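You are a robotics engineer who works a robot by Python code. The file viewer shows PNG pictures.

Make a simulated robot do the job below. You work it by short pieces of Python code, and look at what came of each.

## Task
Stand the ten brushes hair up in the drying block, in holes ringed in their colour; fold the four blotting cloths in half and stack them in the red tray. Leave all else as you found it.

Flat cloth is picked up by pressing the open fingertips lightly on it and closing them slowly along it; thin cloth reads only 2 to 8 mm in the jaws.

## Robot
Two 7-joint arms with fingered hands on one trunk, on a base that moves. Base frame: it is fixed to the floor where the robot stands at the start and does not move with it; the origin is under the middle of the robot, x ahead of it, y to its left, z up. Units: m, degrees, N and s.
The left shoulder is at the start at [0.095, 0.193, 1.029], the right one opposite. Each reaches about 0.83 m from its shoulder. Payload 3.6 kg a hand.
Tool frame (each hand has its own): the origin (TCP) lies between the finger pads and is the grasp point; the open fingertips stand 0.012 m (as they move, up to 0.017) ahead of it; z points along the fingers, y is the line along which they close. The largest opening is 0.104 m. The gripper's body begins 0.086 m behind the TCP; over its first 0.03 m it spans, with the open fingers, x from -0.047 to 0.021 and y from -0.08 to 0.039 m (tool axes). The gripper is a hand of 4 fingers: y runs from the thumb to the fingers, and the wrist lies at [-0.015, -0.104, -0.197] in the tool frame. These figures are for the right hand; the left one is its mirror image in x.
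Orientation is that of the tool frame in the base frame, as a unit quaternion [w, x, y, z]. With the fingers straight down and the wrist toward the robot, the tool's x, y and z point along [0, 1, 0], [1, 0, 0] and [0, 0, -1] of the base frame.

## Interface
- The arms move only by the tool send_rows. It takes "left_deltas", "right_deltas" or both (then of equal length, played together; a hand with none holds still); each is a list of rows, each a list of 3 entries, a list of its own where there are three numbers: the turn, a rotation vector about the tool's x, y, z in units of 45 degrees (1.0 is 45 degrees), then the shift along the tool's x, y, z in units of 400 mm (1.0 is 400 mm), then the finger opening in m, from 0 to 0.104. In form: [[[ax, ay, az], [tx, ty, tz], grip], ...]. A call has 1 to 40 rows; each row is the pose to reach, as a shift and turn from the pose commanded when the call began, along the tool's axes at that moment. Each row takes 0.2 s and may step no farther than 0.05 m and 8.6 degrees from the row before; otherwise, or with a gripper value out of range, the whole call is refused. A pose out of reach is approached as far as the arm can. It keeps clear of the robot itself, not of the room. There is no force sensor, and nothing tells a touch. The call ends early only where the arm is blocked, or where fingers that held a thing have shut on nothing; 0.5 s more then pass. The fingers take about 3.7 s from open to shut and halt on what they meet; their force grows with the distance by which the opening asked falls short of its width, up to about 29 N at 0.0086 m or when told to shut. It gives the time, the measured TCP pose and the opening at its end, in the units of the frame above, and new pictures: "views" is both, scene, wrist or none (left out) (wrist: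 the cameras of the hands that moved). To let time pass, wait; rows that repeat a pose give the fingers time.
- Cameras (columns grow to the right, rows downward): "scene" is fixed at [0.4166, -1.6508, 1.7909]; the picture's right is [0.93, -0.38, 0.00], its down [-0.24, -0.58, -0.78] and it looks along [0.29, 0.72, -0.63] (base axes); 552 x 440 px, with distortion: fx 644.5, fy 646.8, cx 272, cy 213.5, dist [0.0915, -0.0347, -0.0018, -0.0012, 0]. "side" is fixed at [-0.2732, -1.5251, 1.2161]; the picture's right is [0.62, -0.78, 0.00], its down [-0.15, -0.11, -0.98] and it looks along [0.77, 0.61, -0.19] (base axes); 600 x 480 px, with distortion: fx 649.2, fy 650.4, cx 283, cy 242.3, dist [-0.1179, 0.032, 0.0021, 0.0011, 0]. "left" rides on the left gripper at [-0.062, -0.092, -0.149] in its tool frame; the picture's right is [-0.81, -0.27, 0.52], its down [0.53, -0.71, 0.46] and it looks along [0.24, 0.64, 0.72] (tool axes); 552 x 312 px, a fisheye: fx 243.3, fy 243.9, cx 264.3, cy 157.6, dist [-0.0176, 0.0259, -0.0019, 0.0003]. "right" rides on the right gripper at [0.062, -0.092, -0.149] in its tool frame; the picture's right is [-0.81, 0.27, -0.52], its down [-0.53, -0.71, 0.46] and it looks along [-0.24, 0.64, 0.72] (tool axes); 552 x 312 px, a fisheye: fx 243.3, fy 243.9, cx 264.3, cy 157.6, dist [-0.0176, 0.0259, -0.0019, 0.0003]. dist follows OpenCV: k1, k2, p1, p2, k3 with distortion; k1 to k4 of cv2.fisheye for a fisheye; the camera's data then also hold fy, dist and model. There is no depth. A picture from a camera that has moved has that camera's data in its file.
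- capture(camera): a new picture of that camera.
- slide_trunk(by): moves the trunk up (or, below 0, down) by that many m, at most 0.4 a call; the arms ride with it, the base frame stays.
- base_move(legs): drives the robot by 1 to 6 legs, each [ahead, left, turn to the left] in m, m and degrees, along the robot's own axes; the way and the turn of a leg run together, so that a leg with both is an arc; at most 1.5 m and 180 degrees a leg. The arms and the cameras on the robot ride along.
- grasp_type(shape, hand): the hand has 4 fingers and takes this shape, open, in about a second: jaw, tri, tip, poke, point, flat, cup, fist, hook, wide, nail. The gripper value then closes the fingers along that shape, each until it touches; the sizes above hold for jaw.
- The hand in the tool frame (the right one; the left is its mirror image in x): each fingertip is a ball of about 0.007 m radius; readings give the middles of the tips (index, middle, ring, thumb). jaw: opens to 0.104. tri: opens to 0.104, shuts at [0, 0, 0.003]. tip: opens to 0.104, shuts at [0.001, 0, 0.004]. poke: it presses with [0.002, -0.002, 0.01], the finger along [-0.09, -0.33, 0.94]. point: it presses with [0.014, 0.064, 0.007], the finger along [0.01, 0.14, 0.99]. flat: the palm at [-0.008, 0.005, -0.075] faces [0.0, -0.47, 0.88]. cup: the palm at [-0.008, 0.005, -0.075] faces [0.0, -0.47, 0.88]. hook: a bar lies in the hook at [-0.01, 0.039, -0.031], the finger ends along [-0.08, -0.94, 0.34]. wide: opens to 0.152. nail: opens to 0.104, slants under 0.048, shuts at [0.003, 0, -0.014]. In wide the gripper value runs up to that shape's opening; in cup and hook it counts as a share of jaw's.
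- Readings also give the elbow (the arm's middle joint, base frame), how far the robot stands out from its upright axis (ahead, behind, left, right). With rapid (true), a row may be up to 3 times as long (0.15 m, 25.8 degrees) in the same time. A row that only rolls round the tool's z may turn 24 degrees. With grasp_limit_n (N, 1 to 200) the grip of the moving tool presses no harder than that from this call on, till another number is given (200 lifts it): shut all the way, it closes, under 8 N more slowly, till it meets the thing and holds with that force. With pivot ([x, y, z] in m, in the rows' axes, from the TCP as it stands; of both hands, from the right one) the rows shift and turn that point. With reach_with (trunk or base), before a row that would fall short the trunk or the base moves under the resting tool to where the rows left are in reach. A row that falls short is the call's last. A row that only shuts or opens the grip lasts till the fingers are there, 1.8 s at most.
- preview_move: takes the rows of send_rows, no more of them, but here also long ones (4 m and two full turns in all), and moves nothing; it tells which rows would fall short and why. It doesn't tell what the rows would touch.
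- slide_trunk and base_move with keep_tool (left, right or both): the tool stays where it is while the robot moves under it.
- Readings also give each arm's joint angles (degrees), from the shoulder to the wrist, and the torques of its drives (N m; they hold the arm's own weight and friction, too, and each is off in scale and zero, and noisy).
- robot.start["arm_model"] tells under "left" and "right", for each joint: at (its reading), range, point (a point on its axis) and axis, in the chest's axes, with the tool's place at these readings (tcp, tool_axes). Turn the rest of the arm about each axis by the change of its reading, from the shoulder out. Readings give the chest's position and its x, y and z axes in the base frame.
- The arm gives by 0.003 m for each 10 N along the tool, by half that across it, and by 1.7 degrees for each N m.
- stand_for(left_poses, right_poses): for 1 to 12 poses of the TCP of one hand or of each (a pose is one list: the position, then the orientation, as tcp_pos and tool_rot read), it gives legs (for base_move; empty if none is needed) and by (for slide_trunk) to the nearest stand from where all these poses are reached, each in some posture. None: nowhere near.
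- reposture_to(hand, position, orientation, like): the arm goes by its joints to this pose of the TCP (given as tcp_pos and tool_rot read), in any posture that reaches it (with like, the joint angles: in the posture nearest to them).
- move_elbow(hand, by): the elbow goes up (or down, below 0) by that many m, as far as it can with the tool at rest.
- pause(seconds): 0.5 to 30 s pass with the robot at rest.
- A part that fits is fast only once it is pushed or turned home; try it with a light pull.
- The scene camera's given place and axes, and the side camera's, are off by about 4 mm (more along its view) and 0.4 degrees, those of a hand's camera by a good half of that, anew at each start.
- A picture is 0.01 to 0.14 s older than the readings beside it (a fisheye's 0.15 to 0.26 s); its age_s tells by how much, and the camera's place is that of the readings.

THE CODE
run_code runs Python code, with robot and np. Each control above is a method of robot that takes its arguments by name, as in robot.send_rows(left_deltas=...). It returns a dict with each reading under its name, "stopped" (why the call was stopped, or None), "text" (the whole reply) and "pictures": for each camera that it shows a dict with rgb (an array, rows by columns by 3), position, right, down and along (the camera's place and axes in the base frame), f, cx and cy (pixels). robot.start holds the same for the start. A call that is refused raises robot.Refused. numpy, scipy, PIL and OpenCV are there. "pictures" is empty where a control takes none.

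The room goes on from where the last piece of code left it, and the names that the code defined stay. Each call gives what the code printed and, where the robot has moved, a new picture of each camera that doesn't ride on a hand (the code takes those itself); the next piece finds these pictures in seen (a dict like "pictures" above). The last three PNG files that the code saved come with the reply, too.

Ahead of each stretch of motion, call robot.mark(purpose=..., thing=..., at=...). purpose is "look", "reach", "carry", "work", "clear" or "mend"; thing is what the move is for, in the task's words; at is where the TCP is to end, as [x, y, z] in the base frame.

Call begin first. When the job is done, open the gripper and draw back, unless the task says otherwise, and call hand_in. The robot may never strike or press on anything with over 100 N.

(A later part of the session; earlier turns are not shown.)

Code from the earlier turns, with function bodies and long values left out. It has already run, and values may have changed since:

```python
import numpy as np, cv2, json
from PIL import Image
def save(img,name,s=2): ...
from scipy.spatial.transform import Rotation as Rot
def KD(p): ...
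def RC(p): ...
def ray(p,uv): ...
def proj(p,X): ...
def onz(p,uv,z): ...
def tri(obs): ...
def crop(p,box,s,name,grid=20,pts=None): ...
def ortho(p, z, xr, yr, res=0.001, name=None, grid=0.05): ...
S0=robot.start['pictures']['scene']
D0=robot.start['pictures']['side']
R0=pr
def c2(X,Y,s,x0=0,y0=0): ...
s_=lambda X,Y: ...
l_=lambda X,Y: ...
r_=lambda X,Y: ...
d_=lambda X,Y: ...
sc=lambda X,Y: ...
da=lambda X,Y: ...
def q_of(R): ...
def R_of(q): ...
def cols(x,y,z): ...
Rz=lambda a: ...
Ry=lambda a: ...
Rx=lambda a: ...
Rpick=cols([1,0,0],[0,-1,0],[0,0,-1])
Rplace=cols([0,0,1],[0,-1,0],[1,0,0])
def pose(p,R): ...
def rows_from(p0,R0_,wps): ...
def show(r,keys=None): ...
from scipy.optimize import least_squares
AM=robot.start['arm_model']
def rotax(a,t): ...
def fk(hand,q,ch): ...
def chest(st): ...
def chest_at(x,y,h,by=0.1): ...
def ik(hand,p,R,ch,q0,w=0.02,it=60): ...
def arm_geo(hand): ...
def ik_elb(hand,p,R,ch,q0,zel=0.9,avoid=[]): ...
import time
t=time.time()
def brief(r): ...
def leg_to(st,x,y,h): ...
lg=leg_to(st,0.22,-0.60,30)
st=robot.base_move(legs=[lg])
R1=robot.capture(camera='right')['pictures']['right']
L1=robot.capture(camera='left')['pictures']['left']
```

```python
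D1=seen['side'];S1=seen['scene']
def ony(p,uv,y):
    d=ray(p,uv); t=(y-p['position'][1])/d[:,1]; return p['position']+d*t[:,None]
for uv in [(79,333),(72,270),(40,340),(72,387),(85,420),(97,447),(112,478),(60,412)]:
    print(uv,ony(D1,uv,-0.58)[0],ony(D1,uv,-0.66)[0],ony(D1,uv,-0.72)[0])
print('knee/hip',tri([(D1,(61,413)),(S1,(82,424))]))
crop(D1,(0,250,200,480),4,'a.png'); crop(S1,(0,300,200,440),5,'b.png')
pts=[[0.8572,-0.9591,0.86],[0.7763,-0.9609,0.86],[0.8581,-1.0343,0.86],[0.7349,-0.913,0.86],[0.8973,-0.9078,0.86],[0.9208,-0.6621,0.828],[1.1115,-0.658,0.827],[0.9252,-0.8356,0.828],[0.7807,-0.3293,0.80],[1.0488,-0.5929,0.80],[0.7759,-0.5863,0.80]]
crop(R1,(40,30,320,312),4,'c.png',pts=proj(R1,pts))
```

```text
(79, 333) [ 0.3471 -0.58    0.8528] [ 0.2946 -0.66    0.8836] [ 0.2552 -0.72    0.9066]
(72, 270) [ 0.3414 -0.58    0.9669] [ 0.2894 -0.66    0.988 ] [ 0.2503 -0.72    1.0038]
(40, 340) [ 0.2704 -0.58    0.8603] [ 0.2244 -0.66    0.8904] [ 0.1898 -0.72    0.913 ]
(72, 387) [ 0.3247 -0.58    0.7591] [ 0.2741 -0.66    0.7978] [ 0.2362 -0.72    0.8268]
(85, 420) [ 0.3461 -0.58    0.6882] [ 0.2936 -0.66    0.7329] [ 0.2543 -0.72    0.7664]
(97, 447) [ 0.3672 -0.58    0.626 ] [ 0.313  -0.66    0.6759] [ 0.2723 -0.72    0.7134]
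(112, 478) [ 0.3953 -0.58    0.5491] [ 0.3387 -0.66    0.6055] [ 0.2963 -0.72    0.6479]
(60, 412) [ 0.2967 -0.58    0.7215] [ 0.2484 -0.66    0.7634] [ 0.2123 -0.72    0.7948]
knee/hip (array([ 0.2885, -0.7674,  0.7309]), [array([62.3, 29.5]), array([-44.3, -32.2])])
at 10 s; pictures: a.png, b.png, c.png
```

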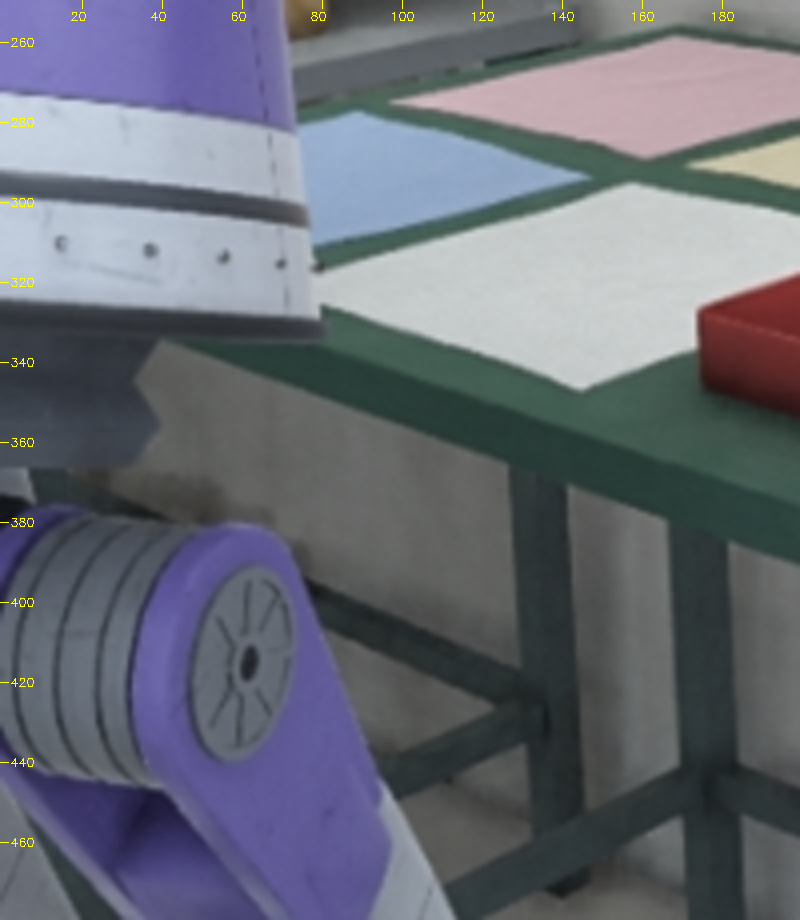

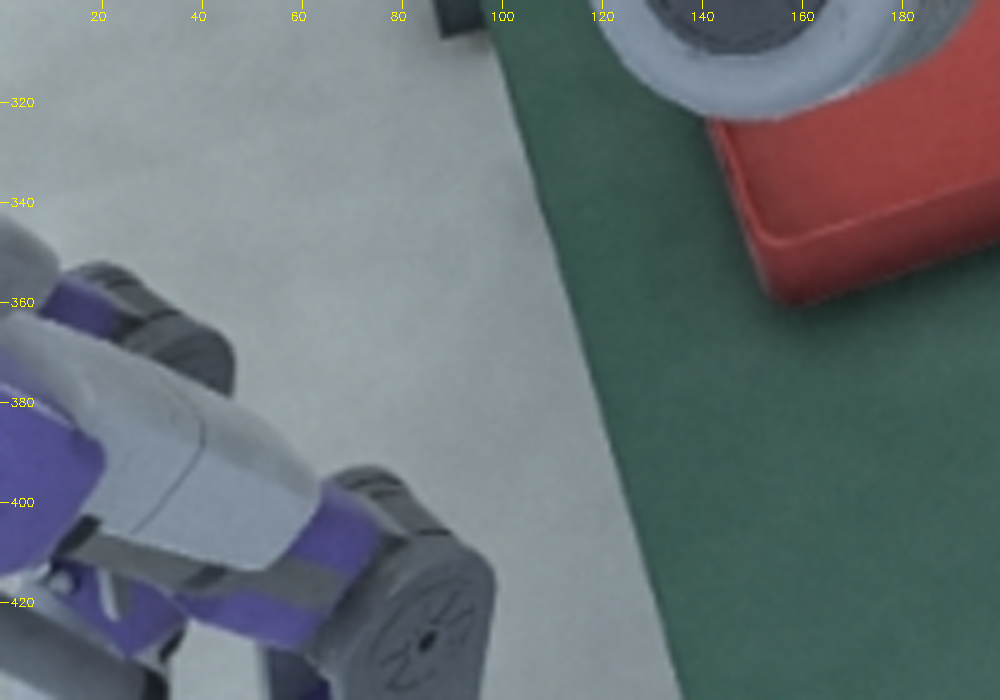

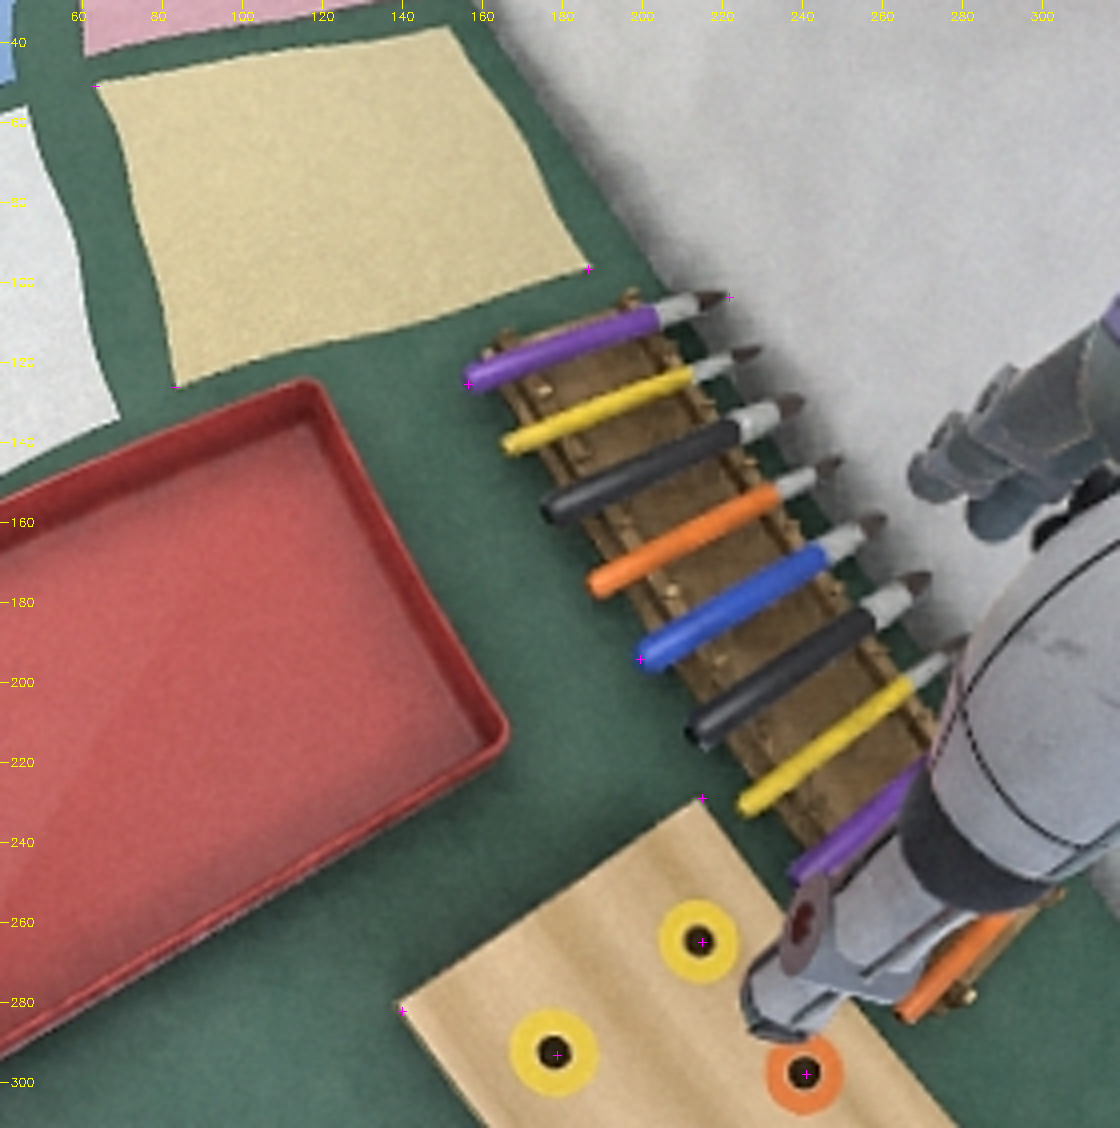

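```python
bx=np.array([0.2184,-0.6007,0]); Rb=Rz(29.7)
loc=lambda X:(X-bx)@Rb
for z in [0.45,0.5,0.55,0.6,0.65]:
    print(z,loc(onz(S1,(23,354),z)[0]),loc(onz(S1,(76,395),z)[0]),'disc',loc(onz(S1,(85,428),z-0.05)[0]))
def onlocy(p,uv,ly):
    d=ray(p,uv)[0]@Rb; o=loc(p['position']); t=(ly-o[1])/d[1]; return o+d*t
for ly in [-0.12,-0.15,-0.18]:
    print(ly,[np.round(onlocy(D1,uv,ly),3) for uv in [(61,413),(72,387),(85,420),(97,447),(112,478)]])
    print('   scene',[np.round(onlocy(S1,uv,ly),3) for uv in [(85,428),(62,400),(40,385),(20,390)]])
for ly in [0,-0.05,-0.1]: print('skirt',ly,onlocy(D1,(79,333),ly))
print('edge',onz(S1,[(96,300),(110,350),(124,400),(135,438)],0.80))
```

```text
0.45 [0.1119 0.1675 0.45  ] [ 0.1146 -0.0402  0.45  ] disc [ 0.0858 -0.0965  0.4   ]
0.5 [0.0947 0.1236 0.5   ] [ 0.0973 -0.0764  0.5   ] disc [ 0.0702 -0.1294  0.45  ]
0.55 [0.0776 0.0796 0.55  ] [ 0.0801 -0.1126  0.55  ] disc [ 0.0546 -0.1622  0.5   ]
0.6 [0.0604 0.0357 0.6   ] [ 0.0628 -0.1488  0.6   ] disc [ 0.039  -0.1951  0.55  ]
0.65 [ 0.0433 -0.0082  0.65  ] [ 0.0456 -0.1849  0.65  ] disc [ 0.0234 -0.2279  0.6   ]
-0.12 [array([-0.097, -0.12 ,  0.81 ]), array([-0.058, -0.12 ,  0.833]), array([-0.025, -0.12 ,  0.765]), array([ 0.009, -0.12 ,  0.701]), array([ 0.056, -0.12 ,  0.618])]
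   scene [array([ 0.075, -0.12 ,  0.436]), array([ 0.044, -0.12 ,  0.579]), array([ 0.01 , -0.12 ,  0.668]), array([-0.029, -0.12 ,  0.695])]
-0.15 [array([-0.15 , -0.15 ,  0.838]), array([-0.114, -0.15 ,  0.859]), array([-0.084, -0.15 ,  0.796]), array([-0.052, -0.15 ,  0.736]), array([-0.008, -0.15 ,  0.658])]
   scene [array([ 0.06 , -0.15 ,  0.481]), array([ 0.03, -0.15,  0.62]), array([-0.002, -0.15 ,  0.706]), array([-0.04 , -0.15 ,  0.732])]
-0.18 [array([-0.204, -0.18 ,  0.865]), array([-0.171, -0.18 ,  0.886]), array([-0.143, -0.18 ,  0.827]), array([-0.113, -0.18 ,  0.772]), array([-0.072, -0.18 ,  0.699])]
   scene [array([ 0.046, -0.18 ,  0.527]), array([ 0.017, -0.18 ,  0.661]), array([-0.014, -0.18 ,  0.744]), array([-0.051, -0.18 ,  0.769])]
skirt 0 [0.2118 0.     0.8204]
skirt -0.05 [ 0.1137 -0.05    0.8558]
skirt -0.1 [ 0.0157 -0.1     0.8912]
edge [[ 0.4321 -0.638   0.8   ]
 [ 0.4336 -0.7804  0.8   ]
 [ 0.4352 -0.9024  0.8   ]
 [ 0.437  -0.9841  0.8   ]]
at 10 s; pictures: none, as the robot has not moved
```

```python
def wallimg(p,x,yr,zr,res=0.004):
    ys=np.arange(yr[1],yr[0],-res); zs=np.arange(zr[1],zr[0],-res); Y,Z=np.meshgrid(ys,zs)
    uv=proj(p,np.stack([np.full(Y.size,x),Y.ravel(),Z.ravel()],1)).astype(np.float32).reshape(Y.shape+(2,))
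    g=cv2.remap(p['rgb'].astype(np.float32).mean(2),uv[...,0],uv[...,1],cv2.INTER_LINEAR)
    return cv2.GaussianBlur(g,(0,0),1.5)-cv2.GaussianBlur(g,(0,0),8)
for x in np.arange(1.10,1.22,0.01):
    a=wallimg(S0,x,(-1.0,-0.3),(0.92,1.2))[12:-12,12:-12]; b=wallimg(D0,x,(-1.0,-0.3),(0.92,1.2))[12:-12,12:-12]
    c=wallimg(R1,x,(-0.85,-0.45),(0.92,1.15))[12:-12,12:-12]; d=wallimg(S0,x,(-0.85,-0.45),(0.92,1.15))[12:-12,12:-12]
    print(round(x,2),round(np.corrcoef(a.ravel(),b.ravel())[0,1],3),round(np.corrcoef(c.ravel(),d.ravel())[0,1],3))
ortho(R1,0.828,(0.85,1.16),(-1.12,-0.6),0.0004,'b.png',grid=0.02)
ortho(L1,0.80,(0.40,1.12),(-0.72,0.05),0.001,'a.png')
```

```text
1.1 0.62 -0.205
1.11 0.815 -0.145
1.12 0.723 -0.073
1.13 0.427 0.024
1.14 0.134 0.09
1.15 -0.051 0.069
1.16 -0.106 0.024
1.17 -0.111 0.001
1.18 -0.104 -0.031
1.19 -0.106 -0.042
1.2 -0.137 0.006
1.21 -0.184 0.017
at 10 s; pictures: b.png, a.png
```

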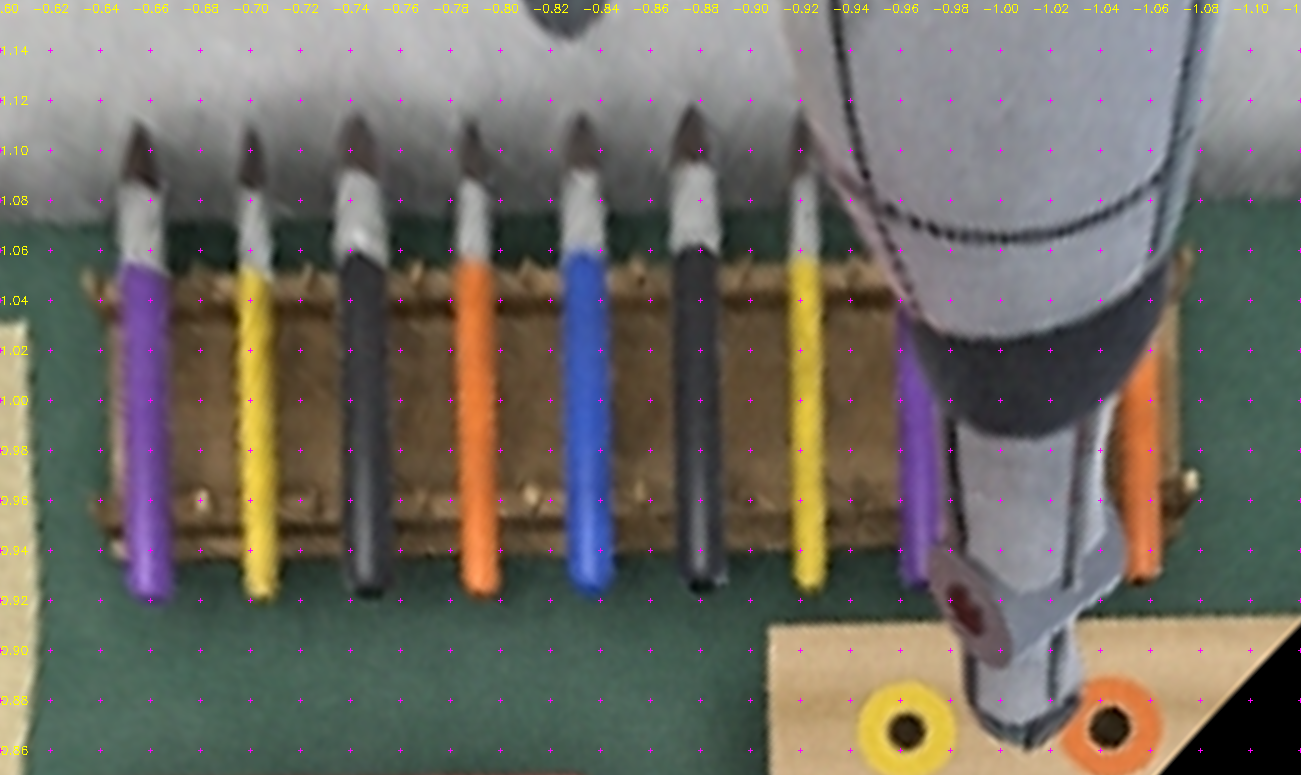

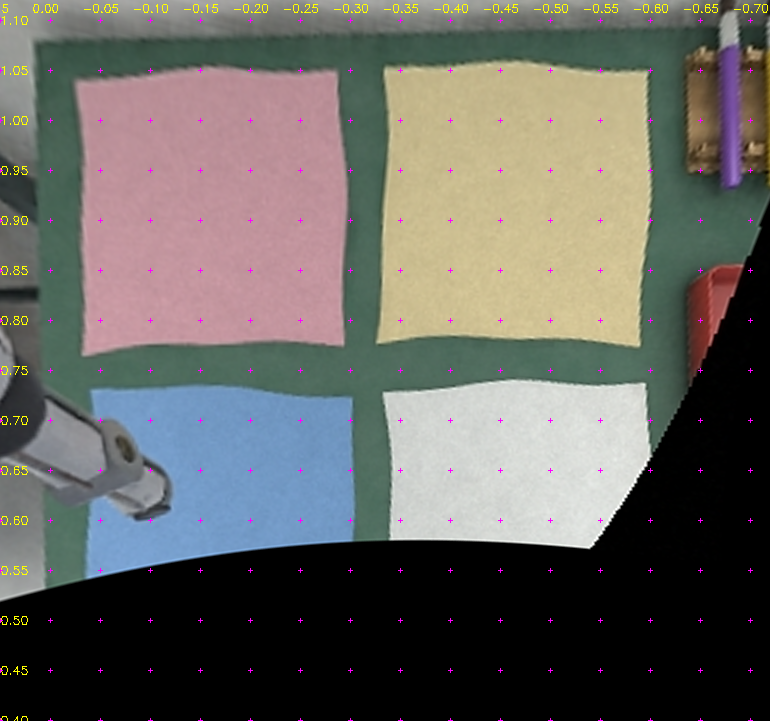

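```python
for yr in [(-0.5,-0.1),(-0.85,-0.45),(-1.15,-0.8)]:
    out=[]
    for x in np.arange(1.095,1.14,0.0025):
        a=wallimg(S0,x,yr,(0.88,1.2))[10:-10,10:-10]; b=wallimg(D0,x,yr,(0.88,1.2))[10:-10,10:-10]
        out.append((round(np.corrcoef(a.ravel(),b.ravel())[0,1],3),round(x,4)))
    print(yr,max(out))
def cur(st,h='right'): return np.array(st[h+'_tcp_pos']),R_of(st[h+'_tool_rot'])
p,R=cur(st)
T=lambda a:p+np.array(a)@R.T
pts=T([[0.062,-0.092,-0.149],[0.082,-0.092,-0.149],[0.102,-0.092,-0.149],[-0.015,-0.104,-0.197],[0,0,0]])
crop(S1,(220,90,390,250),6,'a.png',pts=proj(S1,pts)); crop(D1,(320,35,450,195),6,'b.png',pts=proj(D1,pts))
```

```text
(-0.5, -0.1) (np.float64(0.083), np.float64(1.1))
(-0.85, -0.45) (np.float64(0.846), np.float64(1.11))
(-1.15, -0.8) (np.float64(0.006), np.float64(1.1375))
at 10 s; pictures: a.png, b.png
```

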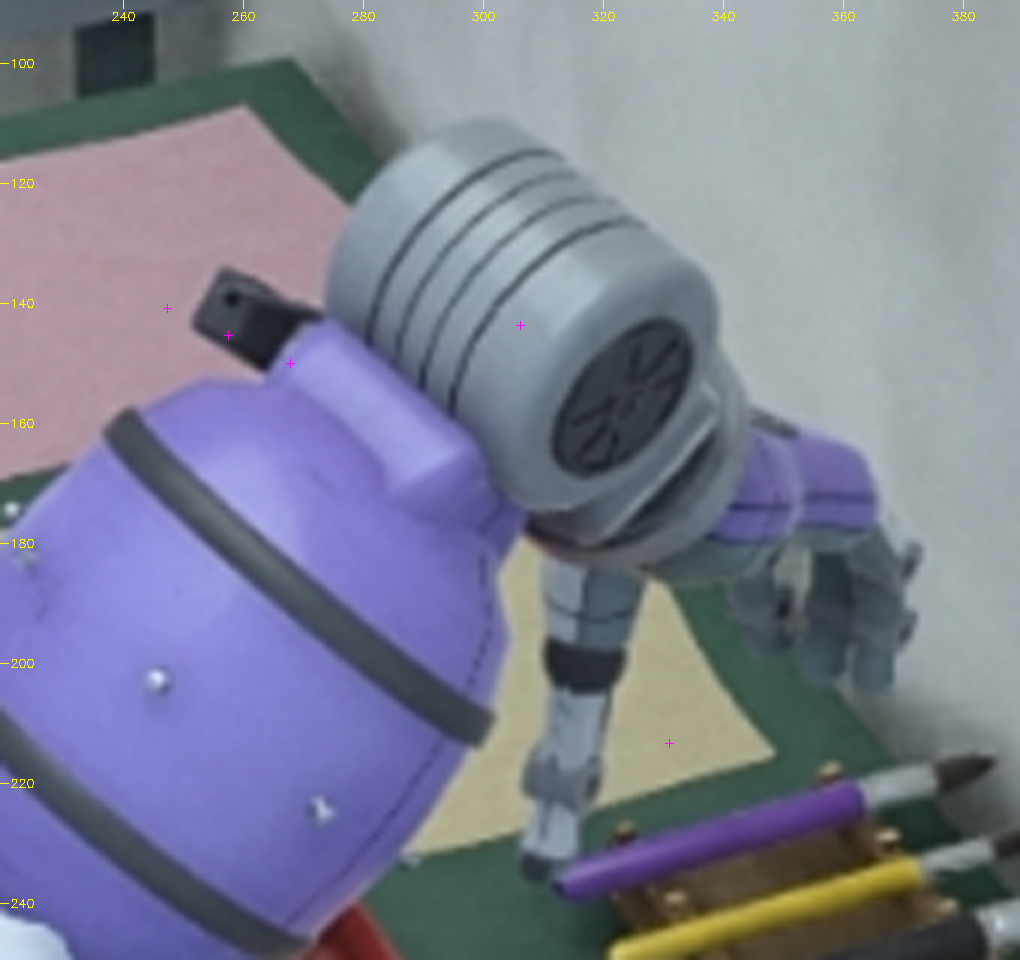

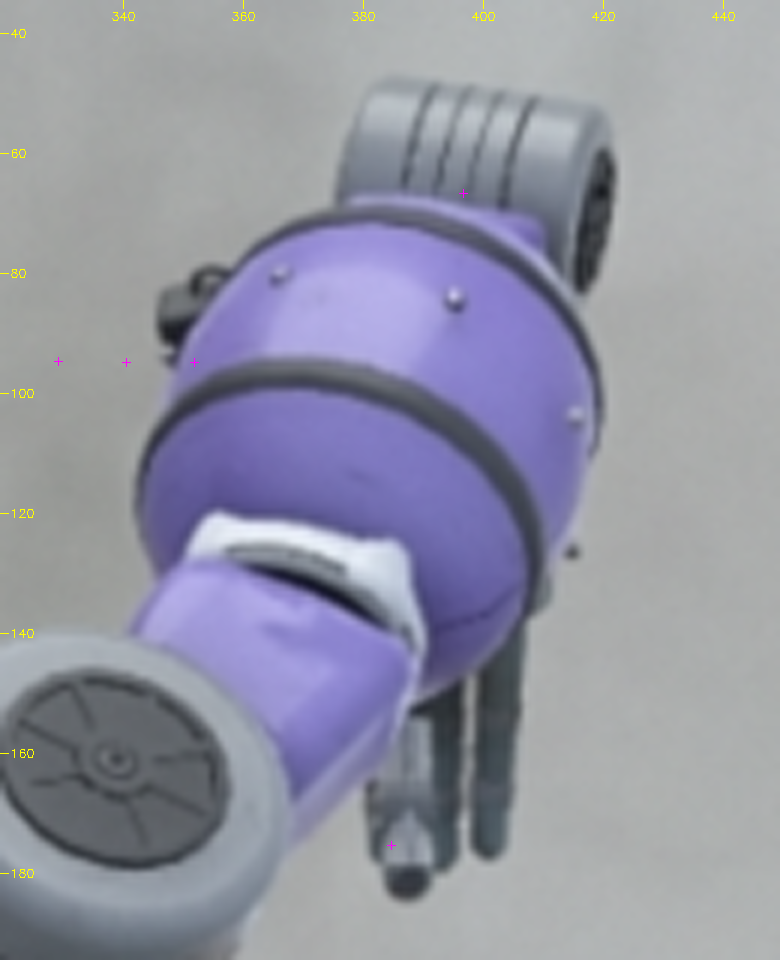

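```python
ch=chest(st)
def chest_moved(ch,dx,dy): return ch[0]+np.array([dx,dy,0]),ch[1]
chF=chest_moved(ch,0.16,-0.01)
print('shoulder',fk('right',np.zeros(7),chF)[2][1])
RP=Rz(1.0)@Rpick
for nm,p,R in [('b5hi',[1.0,-0.878,0.97],RP),('b5',[1.02,-0.878,0.83],RP),('b9',[1.025,-1.055,0.828],RP),('b0',[1.018,-0.658,0.828],RP),('b0up',[1.0,-0.66,0.88],RP)]:
    q,e,pts,mg=ik_elb('right',np.array(p),R,chF,[70,20,50,70,110,80,-110],zel=0.97); print('  ',nm,np.round(q),round(e,4),'elb',np.round(pts[3],2),round(mg))
    if nm=='b5hi': qT=q
for n,p,yaws in [('fy',[0.858,-0.96,0.927],(-35,-50)),('ny',[0.778,-0.96,0.927],(-20,-35,-50)),('fo',[0.858,-1.035,0.927],(-10,-25,-40)),('no',[0.778,-1.035,0.927],(-10,-25,-40)),('fp',[0.858,-1.11,0.927],(-5,-20)),('np',[0.778,-1.11,0.927],(-10,-25)),('fk',[0.858,-1.26,0.927],(0,-15)),('nk',[0.778,-1.26,0.927],(-10,-25))]:
    for a in yaws:
        q,e,pts,mg=ik_elb('right',np.array(p),Rz(a)@Rplace,chF,[0,10,60,100,110,50,-10],zel=0.97); print('  ',n,a,np.round(q),round(e,4),'elb',np.round(pts[3],2),'wr',np.round(pts[5],2),round(mg))
q0=np.array(st['right_joint angles'])
for s in np.linspace(0,1,9):
    P,R,pts,ax=fk('right',q0+(qT-q0)*s,ch); print(np.round(P,3),np.round(pts[3],2),np.round(pts[5],2))
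```

```text
shoulder [ 0.514  -0.7551  1.2512]
   b5hi [  72.   -2.   56.   87.  104.   90. -131.] 0.0 elb [ 0.74 -0.64  1.07] 21
   b5 [  58.    7.   47.   65.  121.   85. -107.] 0.0 elb [ 0.72 -0.7   1.02] 30
   b9 [  64.   26.   69.   44.  115.   66. -118.] 0.0 elb [ 0.77 -0.8   1.07] 42
   b0 [ 66.  -5.  30.  47. 119.  96. -81.] 0.0001 elb [ 0.72 -0.62  1.06] 18
   b0up [ 65. -12.  34.  64. 111. 100. -93.] 0.0001 elb [ 0.7  -0.6   1.05] 11
   fy -35 [  0.  12.  13. 104. 105.  92.   3.] 0.0 elb [ 0.48 -0.85  0.95] wr [ 0.76 -0.76  0.91] 23
   fy -50 [15.  1. 24. 94. 93. 93. -1.] 0.0 elb [ 0.52 -0.77  0.94] wr [ 0.81 -0.74  0.91] 22
   ny -20 [-24.   7.  13. 118. 102.  79.  14.] 0.0 elb [ 0.37 -0.89  1.01] wr [ 0.63 -0.79  0.91] 26
   ny -35 [-12.   2.  15. 114.  99.  89.   6.] 0.0 elb [ 0.4  -0.84  0.97] wr [ 0.68 -0.76  0.91] 25
   ny -50 [  1.  -3.  20. 107.  94.  96.   1.] 0.0001 elb [ 0.45 -0.79  0.95] wr [ 0.73 -0.74  0.91] 19
   fo -10 [-16.   7.  35. 107. 105.  47.  13.] 0.0 elb [ 0.4  -0.88  0.99] wr [ 0.68 -0.9   0.91] 30
   fo -25 [ -9.   9.  29. 105. 108.  67.   7.] 0.0 elb [ 0.44 -0.87  0.97] wr [ 0.72 -0.86  0.91] 32
   fo -40 [ -1.  16.  21.  99. 112.  89.   5.] 0.0 elb [ 0.49 -0.88  0.96] wr [ 0.77 -0.83  0.91] 26
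   no -10 [-32.   7.  28. 113. 102.  56.  26.] 0.0 elb [ 0.34 -0.91  1.04] wr [ 0.6  -0.9   0.91] 30
   no -25 [-24.   7.  25. 114. 108.  72.  15.] 0.0 elb [ 0.37 -0.89  1.01] wr [ 0.64 -0.86  0.91] 30
   no -40 [-12.   6.  25. 110. 107.  86.   7.] 0.0 elb [ 0.41 -0.86  0.97] wr [ 0.69 -0.83  0.91] 29
   fp -5 [-14.   7.  50.  97.  98.  25.  23.] 0.0 elb [ 0.41 -0.88  0.98] wr [ 0.67 -0.99  0.91] 30
   fp -20 [ -8.   7.  45.  99. 108.  44.   9.] 0.0 elb [ 0.44 -0.87  0.97] wr [ 0.71 -0.94  0.91] 30
   np -10 [-31.   7.  40. 105. 101.  43.  32.] 0.0 elb [ 0.35 -0.91  1.04] wr [ 0.6  -0.97  0.91] 30
   np -25 [-24.   7.  37. 107. 111.  59.  17.] 0.0 elb [ 0.37 -0.9   1.01] wr [ 0.64 -0.93  0.91] 30
   fk 0 [-19.  28.  55.  62.  47.  21.  93.] 0.0 elb [ 0.47 -0.98  1.03] wr [ 0.66 -1.16  0.91] 47
   fk -15 [-2. 18. 69. 71. 77. 13. 40.] 0.0 elb [ 0.5  -0.91  0.98] wr [ 0.69 -1.11  0.91] 41
   nk -10 [-17.  13.  67.  76.  54.  15.  76.] 0.0 elb [ 0.42 -0.92  1.  ] wr [ 0.6  -1.12  0.91] 36
   nk -25 [-6.  9. 71. 83. 98. 21. 20.] 0.0 elb [ 0.44 -0.88  0.97] wr [ 0.64 -1.08  0.91] 32
[ 0.827 -0.906  1.112] [ 0.51 -0.99  1.13] [ 0.74 -0.97  1.31]
[ 0.899 -0.876  1.164] [ 0.52 -0.96  1.1 ] [ 0.74 -0.99  1.28]
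[ 0.945 -0.886  1.239] [ 0.53 -0.93  1.06] [ 0.75 -0.99  1.25]
[ 0.959 -0.939  1.298] [ 0.54 -0.88  1.04] [ 0.75 -0.98  1.22]
[ 0.947 -1.014  1.307] [ 0.56 -0.84  1.03] [ 0.77 -0.95  1.19]
[ 0.923 -1.072  1.251] [ 0.57 -0.79  1.03] [ 0.78 -0.92  1.17]
[ 0.898 -1.075  1.148] [ 0.58 -0.73  1.03] [ 0.8  -0.88  1.16]
[ 0.873 -1.003  1.039] [ 0.58 -0.68  1.05] [ 0.81 -0.82  1.16]
[ 0.84  -0.868  0.97 ] [ 0.58 -0.63  1.07] [ 0.82 -0.76  1.17]
at 10 s; pictures: none, as the robot has not moved
```

```python
robot.mark(purpose="reach",thing="black brush",at=[0.84,-0.868,0.97])
try:
    st=robot.reposture_to(hand='right',position=[0.84,-0.868,0.97],orientation=q_of(RP),like=[float(a) for a in qT]); brief(st)
except robot.Refused as e: print('refused',e)
```

```text
{'stopped': None, 'clock': 14.6, 'robot x, y, heading': [0.2202, -0.6051, 29.4], 'chest position': [0.2428, -0.5869, 1.2576], 'stands out': [0.67, 0.26, 0.31, 0.61]}
left [0.6958, -0.2393, 1.1883] [0.002, 0.502, 0.865, -0.001] 0.1036 [91.5, 11.5, -33.2, 87.8, 29.0, -111.1, 34.6] elb [0.403, -0.221, 1.179]
right [0.8399, -0.8676, 0.9704] [-0.002, 1.0, 0.007, 0.0] 0.1038 [66.7, 2.1, 48.4, 86.7, 111.1, 96.7, -128.8] elb [0.581, -0.654, 1.0539]
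at 15 s; pictures: scene, side
```

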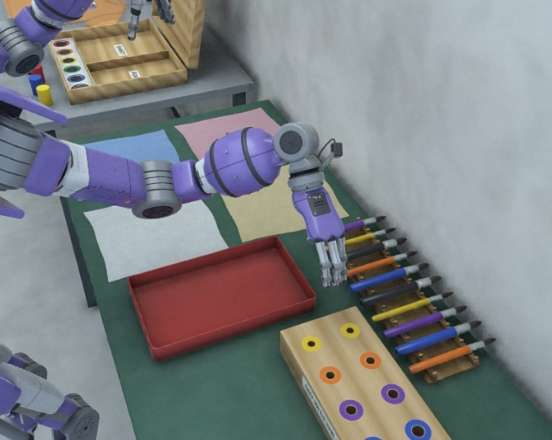

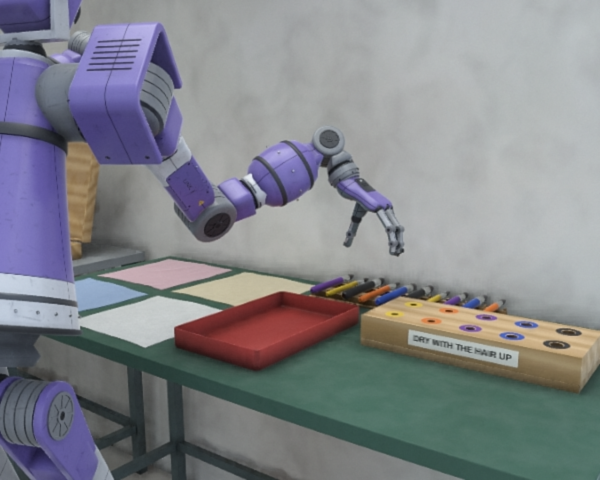

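```python
cap=lambda c:robot.capture(camera=c)['pictures'][c]
R2=cap('right'); save(R2['rgb'],'r.png')
d=Rz(-29.7)[:2,:2]@np.array([0.155,-0.01])
robot.mark(purpose="reach",thing="black brush",at=[0.995,-0.878,0.97])
st=robot.base_move(legs=[[float(d[0]),float(d[1]),0.0]]); brief(st)
R3=cap('right'); save(R3['rgb'],'r2.png')
```

```text
{'stopped': None, 'clock': 16.6, 'robot x, y, heading': [0.3727, -0.6114, 29.8], 'chest position': [0.3978, -0.5967, 1.2576], 'stands out': [0.67, 0.26, 0.31, 0.61]}
left [0.8502, -0.2482, 1.1885] [0.002, 0.501, 0.865, -0.001] 0.1036 [91.5, 11.4, -33.2, 87.8, 29.0, -111.1, 34.6] elb [0.558, -0.23, 1.179]
right [0.996, -0.8768, 0.9702] [-0.001, 1.0, 0.008, 0.001] 0.1038 [66.7, 2.2, 48.5, 86.5, 111.0, 96.6, -128.6] elb [0.737, -0.664, 1.054]
at 17 s; pictures: scene, side, r.png, r2.png
```

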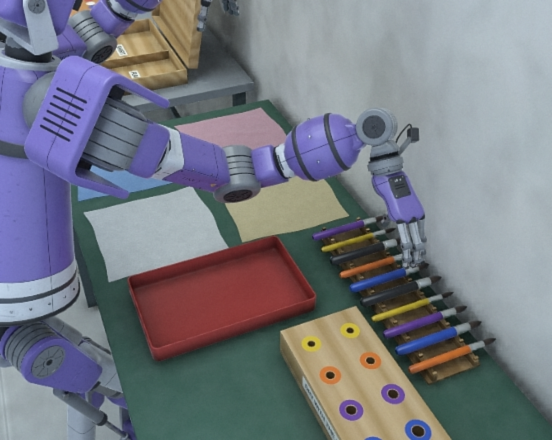

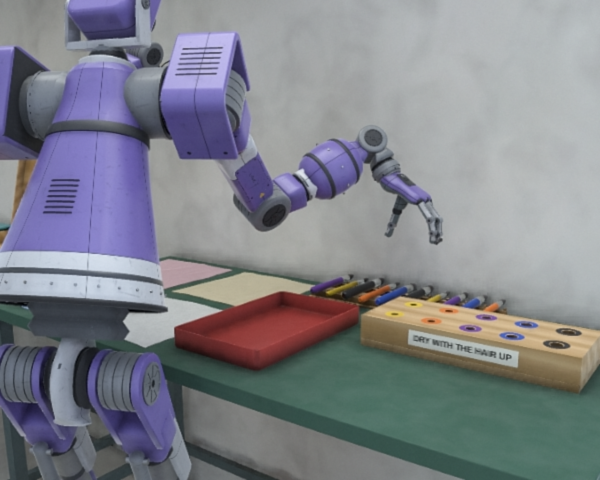

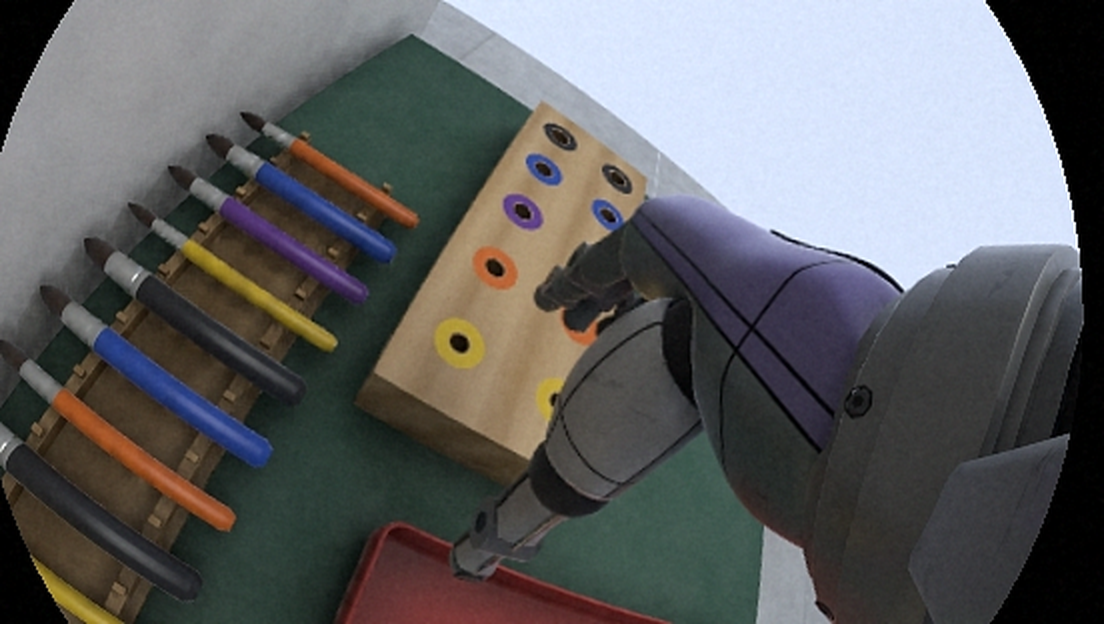

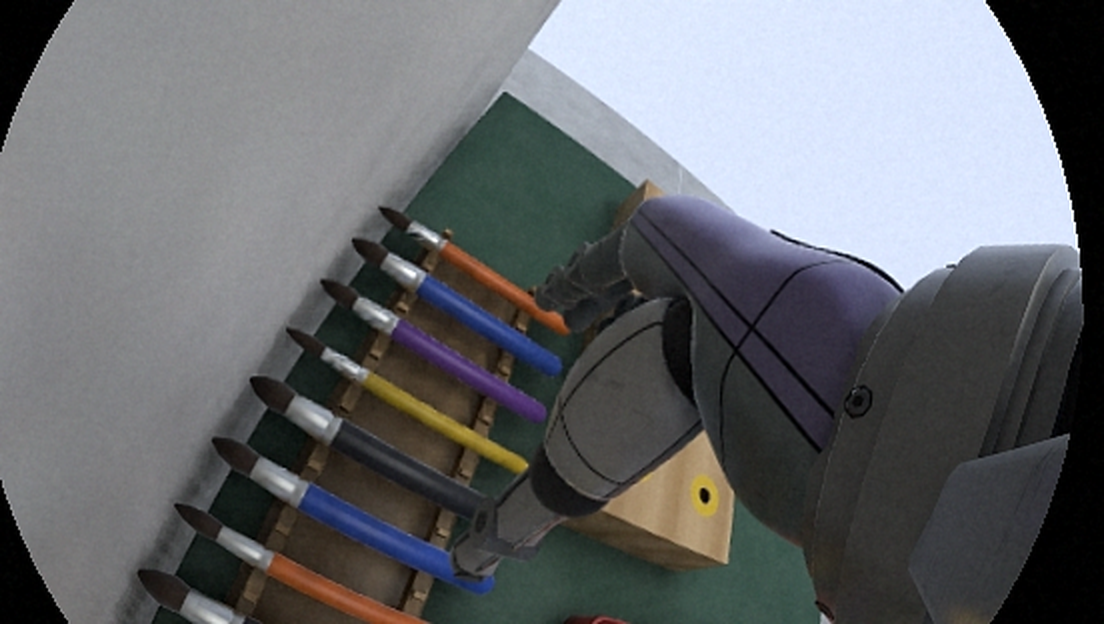

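```python
from scipy.ndimage import map_coordinates, gaussian_filter1d
def samp(p,uv):
    im=p['rgb'].astype(np.float32); sh=uv.shape[:-1]; uv=uv.reshape(-1,2)
    return np.stack([map_coordinates(im[...,c],[uv[:,1],uv[:,0]],order=1,mode='nearest') for c in range(3)],-1).reshape(sh+(3,))
def ring_fit(p,c,rad,z=0.86,win=0.005,it=2):
    c=np.array(c[:2],float); an=np.linspace(0,2*np.pi,72,endpoint=False); u=np.stack([np.cos(an),np.sin(an)],1)
    for k in range(it):
        rs=rad+np.linspace(-win,win,41)
        X=c+u[:,None,:]*rs[None,:,None]; uv=proj(p,np.c_[X.reshape(-1,2),np.full(72*41,z)]).reshape(72,41,2)
        v=samp(p,uv); g=np.linalg.norm(gaussian_filter1d(v,3,axis=1,order=1,mode='nearest'),axis=2)
        w=np.maximum(g-0.6*g.max(1,keepdims=True),0); re=(w*rs).sum(1)/np.maximum(w.sum(1),1e-9)
        E=c+u*re[:,None]
        s=least_squares(lambda a:(np.linalg.norm(E-a[:2],axis=1)-a[2])*1000,[c[0],c[1],rad],loss='cauchy',f_scale=0.4)
        c=s.x[:2]; rad=s.x[2]
    return c,rad,np.median(np.abs(s.fun))
COL=['Y','O','P','B','K']; RING=dict(Y=0.0190,O=0.020,P=0.021,B=0.022,K=0.023)
def hole(i,row,hp):  # hp: x0,y0,yaw,dy,dx
    v=Rz(hp[2])@np.array([hp[4]*row,-hp[3]*i,0]); return np.array([hp[0]+v[0],hp[1]+v[1],hp[5]])
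hp=np.array([0.7763,-0.9609,0.9,0.075,0.08,0.86])
CAMS=dict(S0=S0,D0=D0,R0=R0,R1=R1,R2=R2,R3=R3)
vis={'S0':[(0,0),(0,1),(1,0),(1,1),(2,0),(2,1),(3,1)],'D0':[(i,r) for i in range(5) for r in (0,1)],'R1':[(0,0),(0,1),(1,1)],'R2':[(i,1) for i in range(5)]+[(4,0),(3,0)],'R3':[(0,0)]}
HO=[]
for cn,l in vis.items():
    for i,r in l:
        c,rad,e=ring_fit(CAMS[cn],hole(i,r,hp),RING[COL[i]],win=0.007 if cn=='D0' else 0.005)
        print(cn,COL[i],r,c,round(rad,4),round(e,2)); HO.append((cn,i,r,proj(CAMS[cn],[c[0],c[1],0.86])[0]))
a=ortho(R2,0.86,(0.72,0.92),(-1.32,-0.90),0.0003,None,grid=0.02); Image.fromarray(a).save('a.png')
ortho(R2,0.828,(0.89,1.14),(-1.10,-0.70),0.0003,'b.png',grid=0.02)
ortho(R3,0.828,(0.89,1.14),(-1.10,-0.70),0.0003,'c.png',grid=0.02)
```

```text
S0 Y 0 [ 0.7758 -0.9578] 0.0178 0.11
S0 Y 1 [ 0.8566 -0.9563] 0.0179 0.16
S0 O 0 [ 0.7773 -1.0334] 0.0188 0.1
S0 O 1 [ 0.858  -1.0319] 0.0189 0.1
S0 P 0 [ 0.7785 -1.1091] 0.0198 0.08
S0 P 1 [ 0.8592 -1.1076] 0.0199 0.12
S0 B 1 [ 0.8604 -1.1834] 0.0209 0.09
D0 Y 0 [ 0.7811 -0.961 ] 0.0156 0.81
D0 Y 1 [ 0.8587 -0.9613] 0.0161 1.18
D0 O 0 [ 0.776 -1.039] 0.0182 0.52
D0 O 1 [ 0.8558 -1.037 ] 0.0181 0.59
D0 P 0 [ 0.7784 -1.113 ] 0.0193 0.35
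D0 P 1 [ 0.8579 -1.1115] 0.019 0.51
D0 B 0 [ 0.7807 -1.1869] 0.0203 0.4
D0 B 1 [ 0.8605 -1.186 ] 0.0203 0.4
D0 K 0 [ 0.7826 -1.2616] 0.0213 0.26
D0 K 1 [ 0.8625 -1.2602] 0.0215 0.38
R1 Y 0 [ 0.776  -0.9594] 0.0178 0.11
R1 Y 1 [ 0.8564 -0.9579] 0.0179 0.12
R1 O 1 [ 0.8579 -1.0333] 0.019 0.24
R2 Y 1 [ 0.8543 -0.954 ] 0.0179 0.1
R2 O 1 [ 0.8561 -1.0286] 0.0189 0.22
R2 P 1 [ 0.8578 -1.1031] 0.0196 0.21
R2 B 1 [ 0.8595 -1.1781] 0.0205 0.38
R2 K 1 [ 0.8616 -1.2523] 0.0219 0.44
R2 K 0 [ 0.781  -1.2542] 0.0216 0.35
R2 B 0 [ 0.7791 -1.1797] 0.0208 0.41
R3 Y 0 [ 0.7712 -0.9598] 0.0181 0.22
at 17 s; pictures: a.png, b.png, c.png
```

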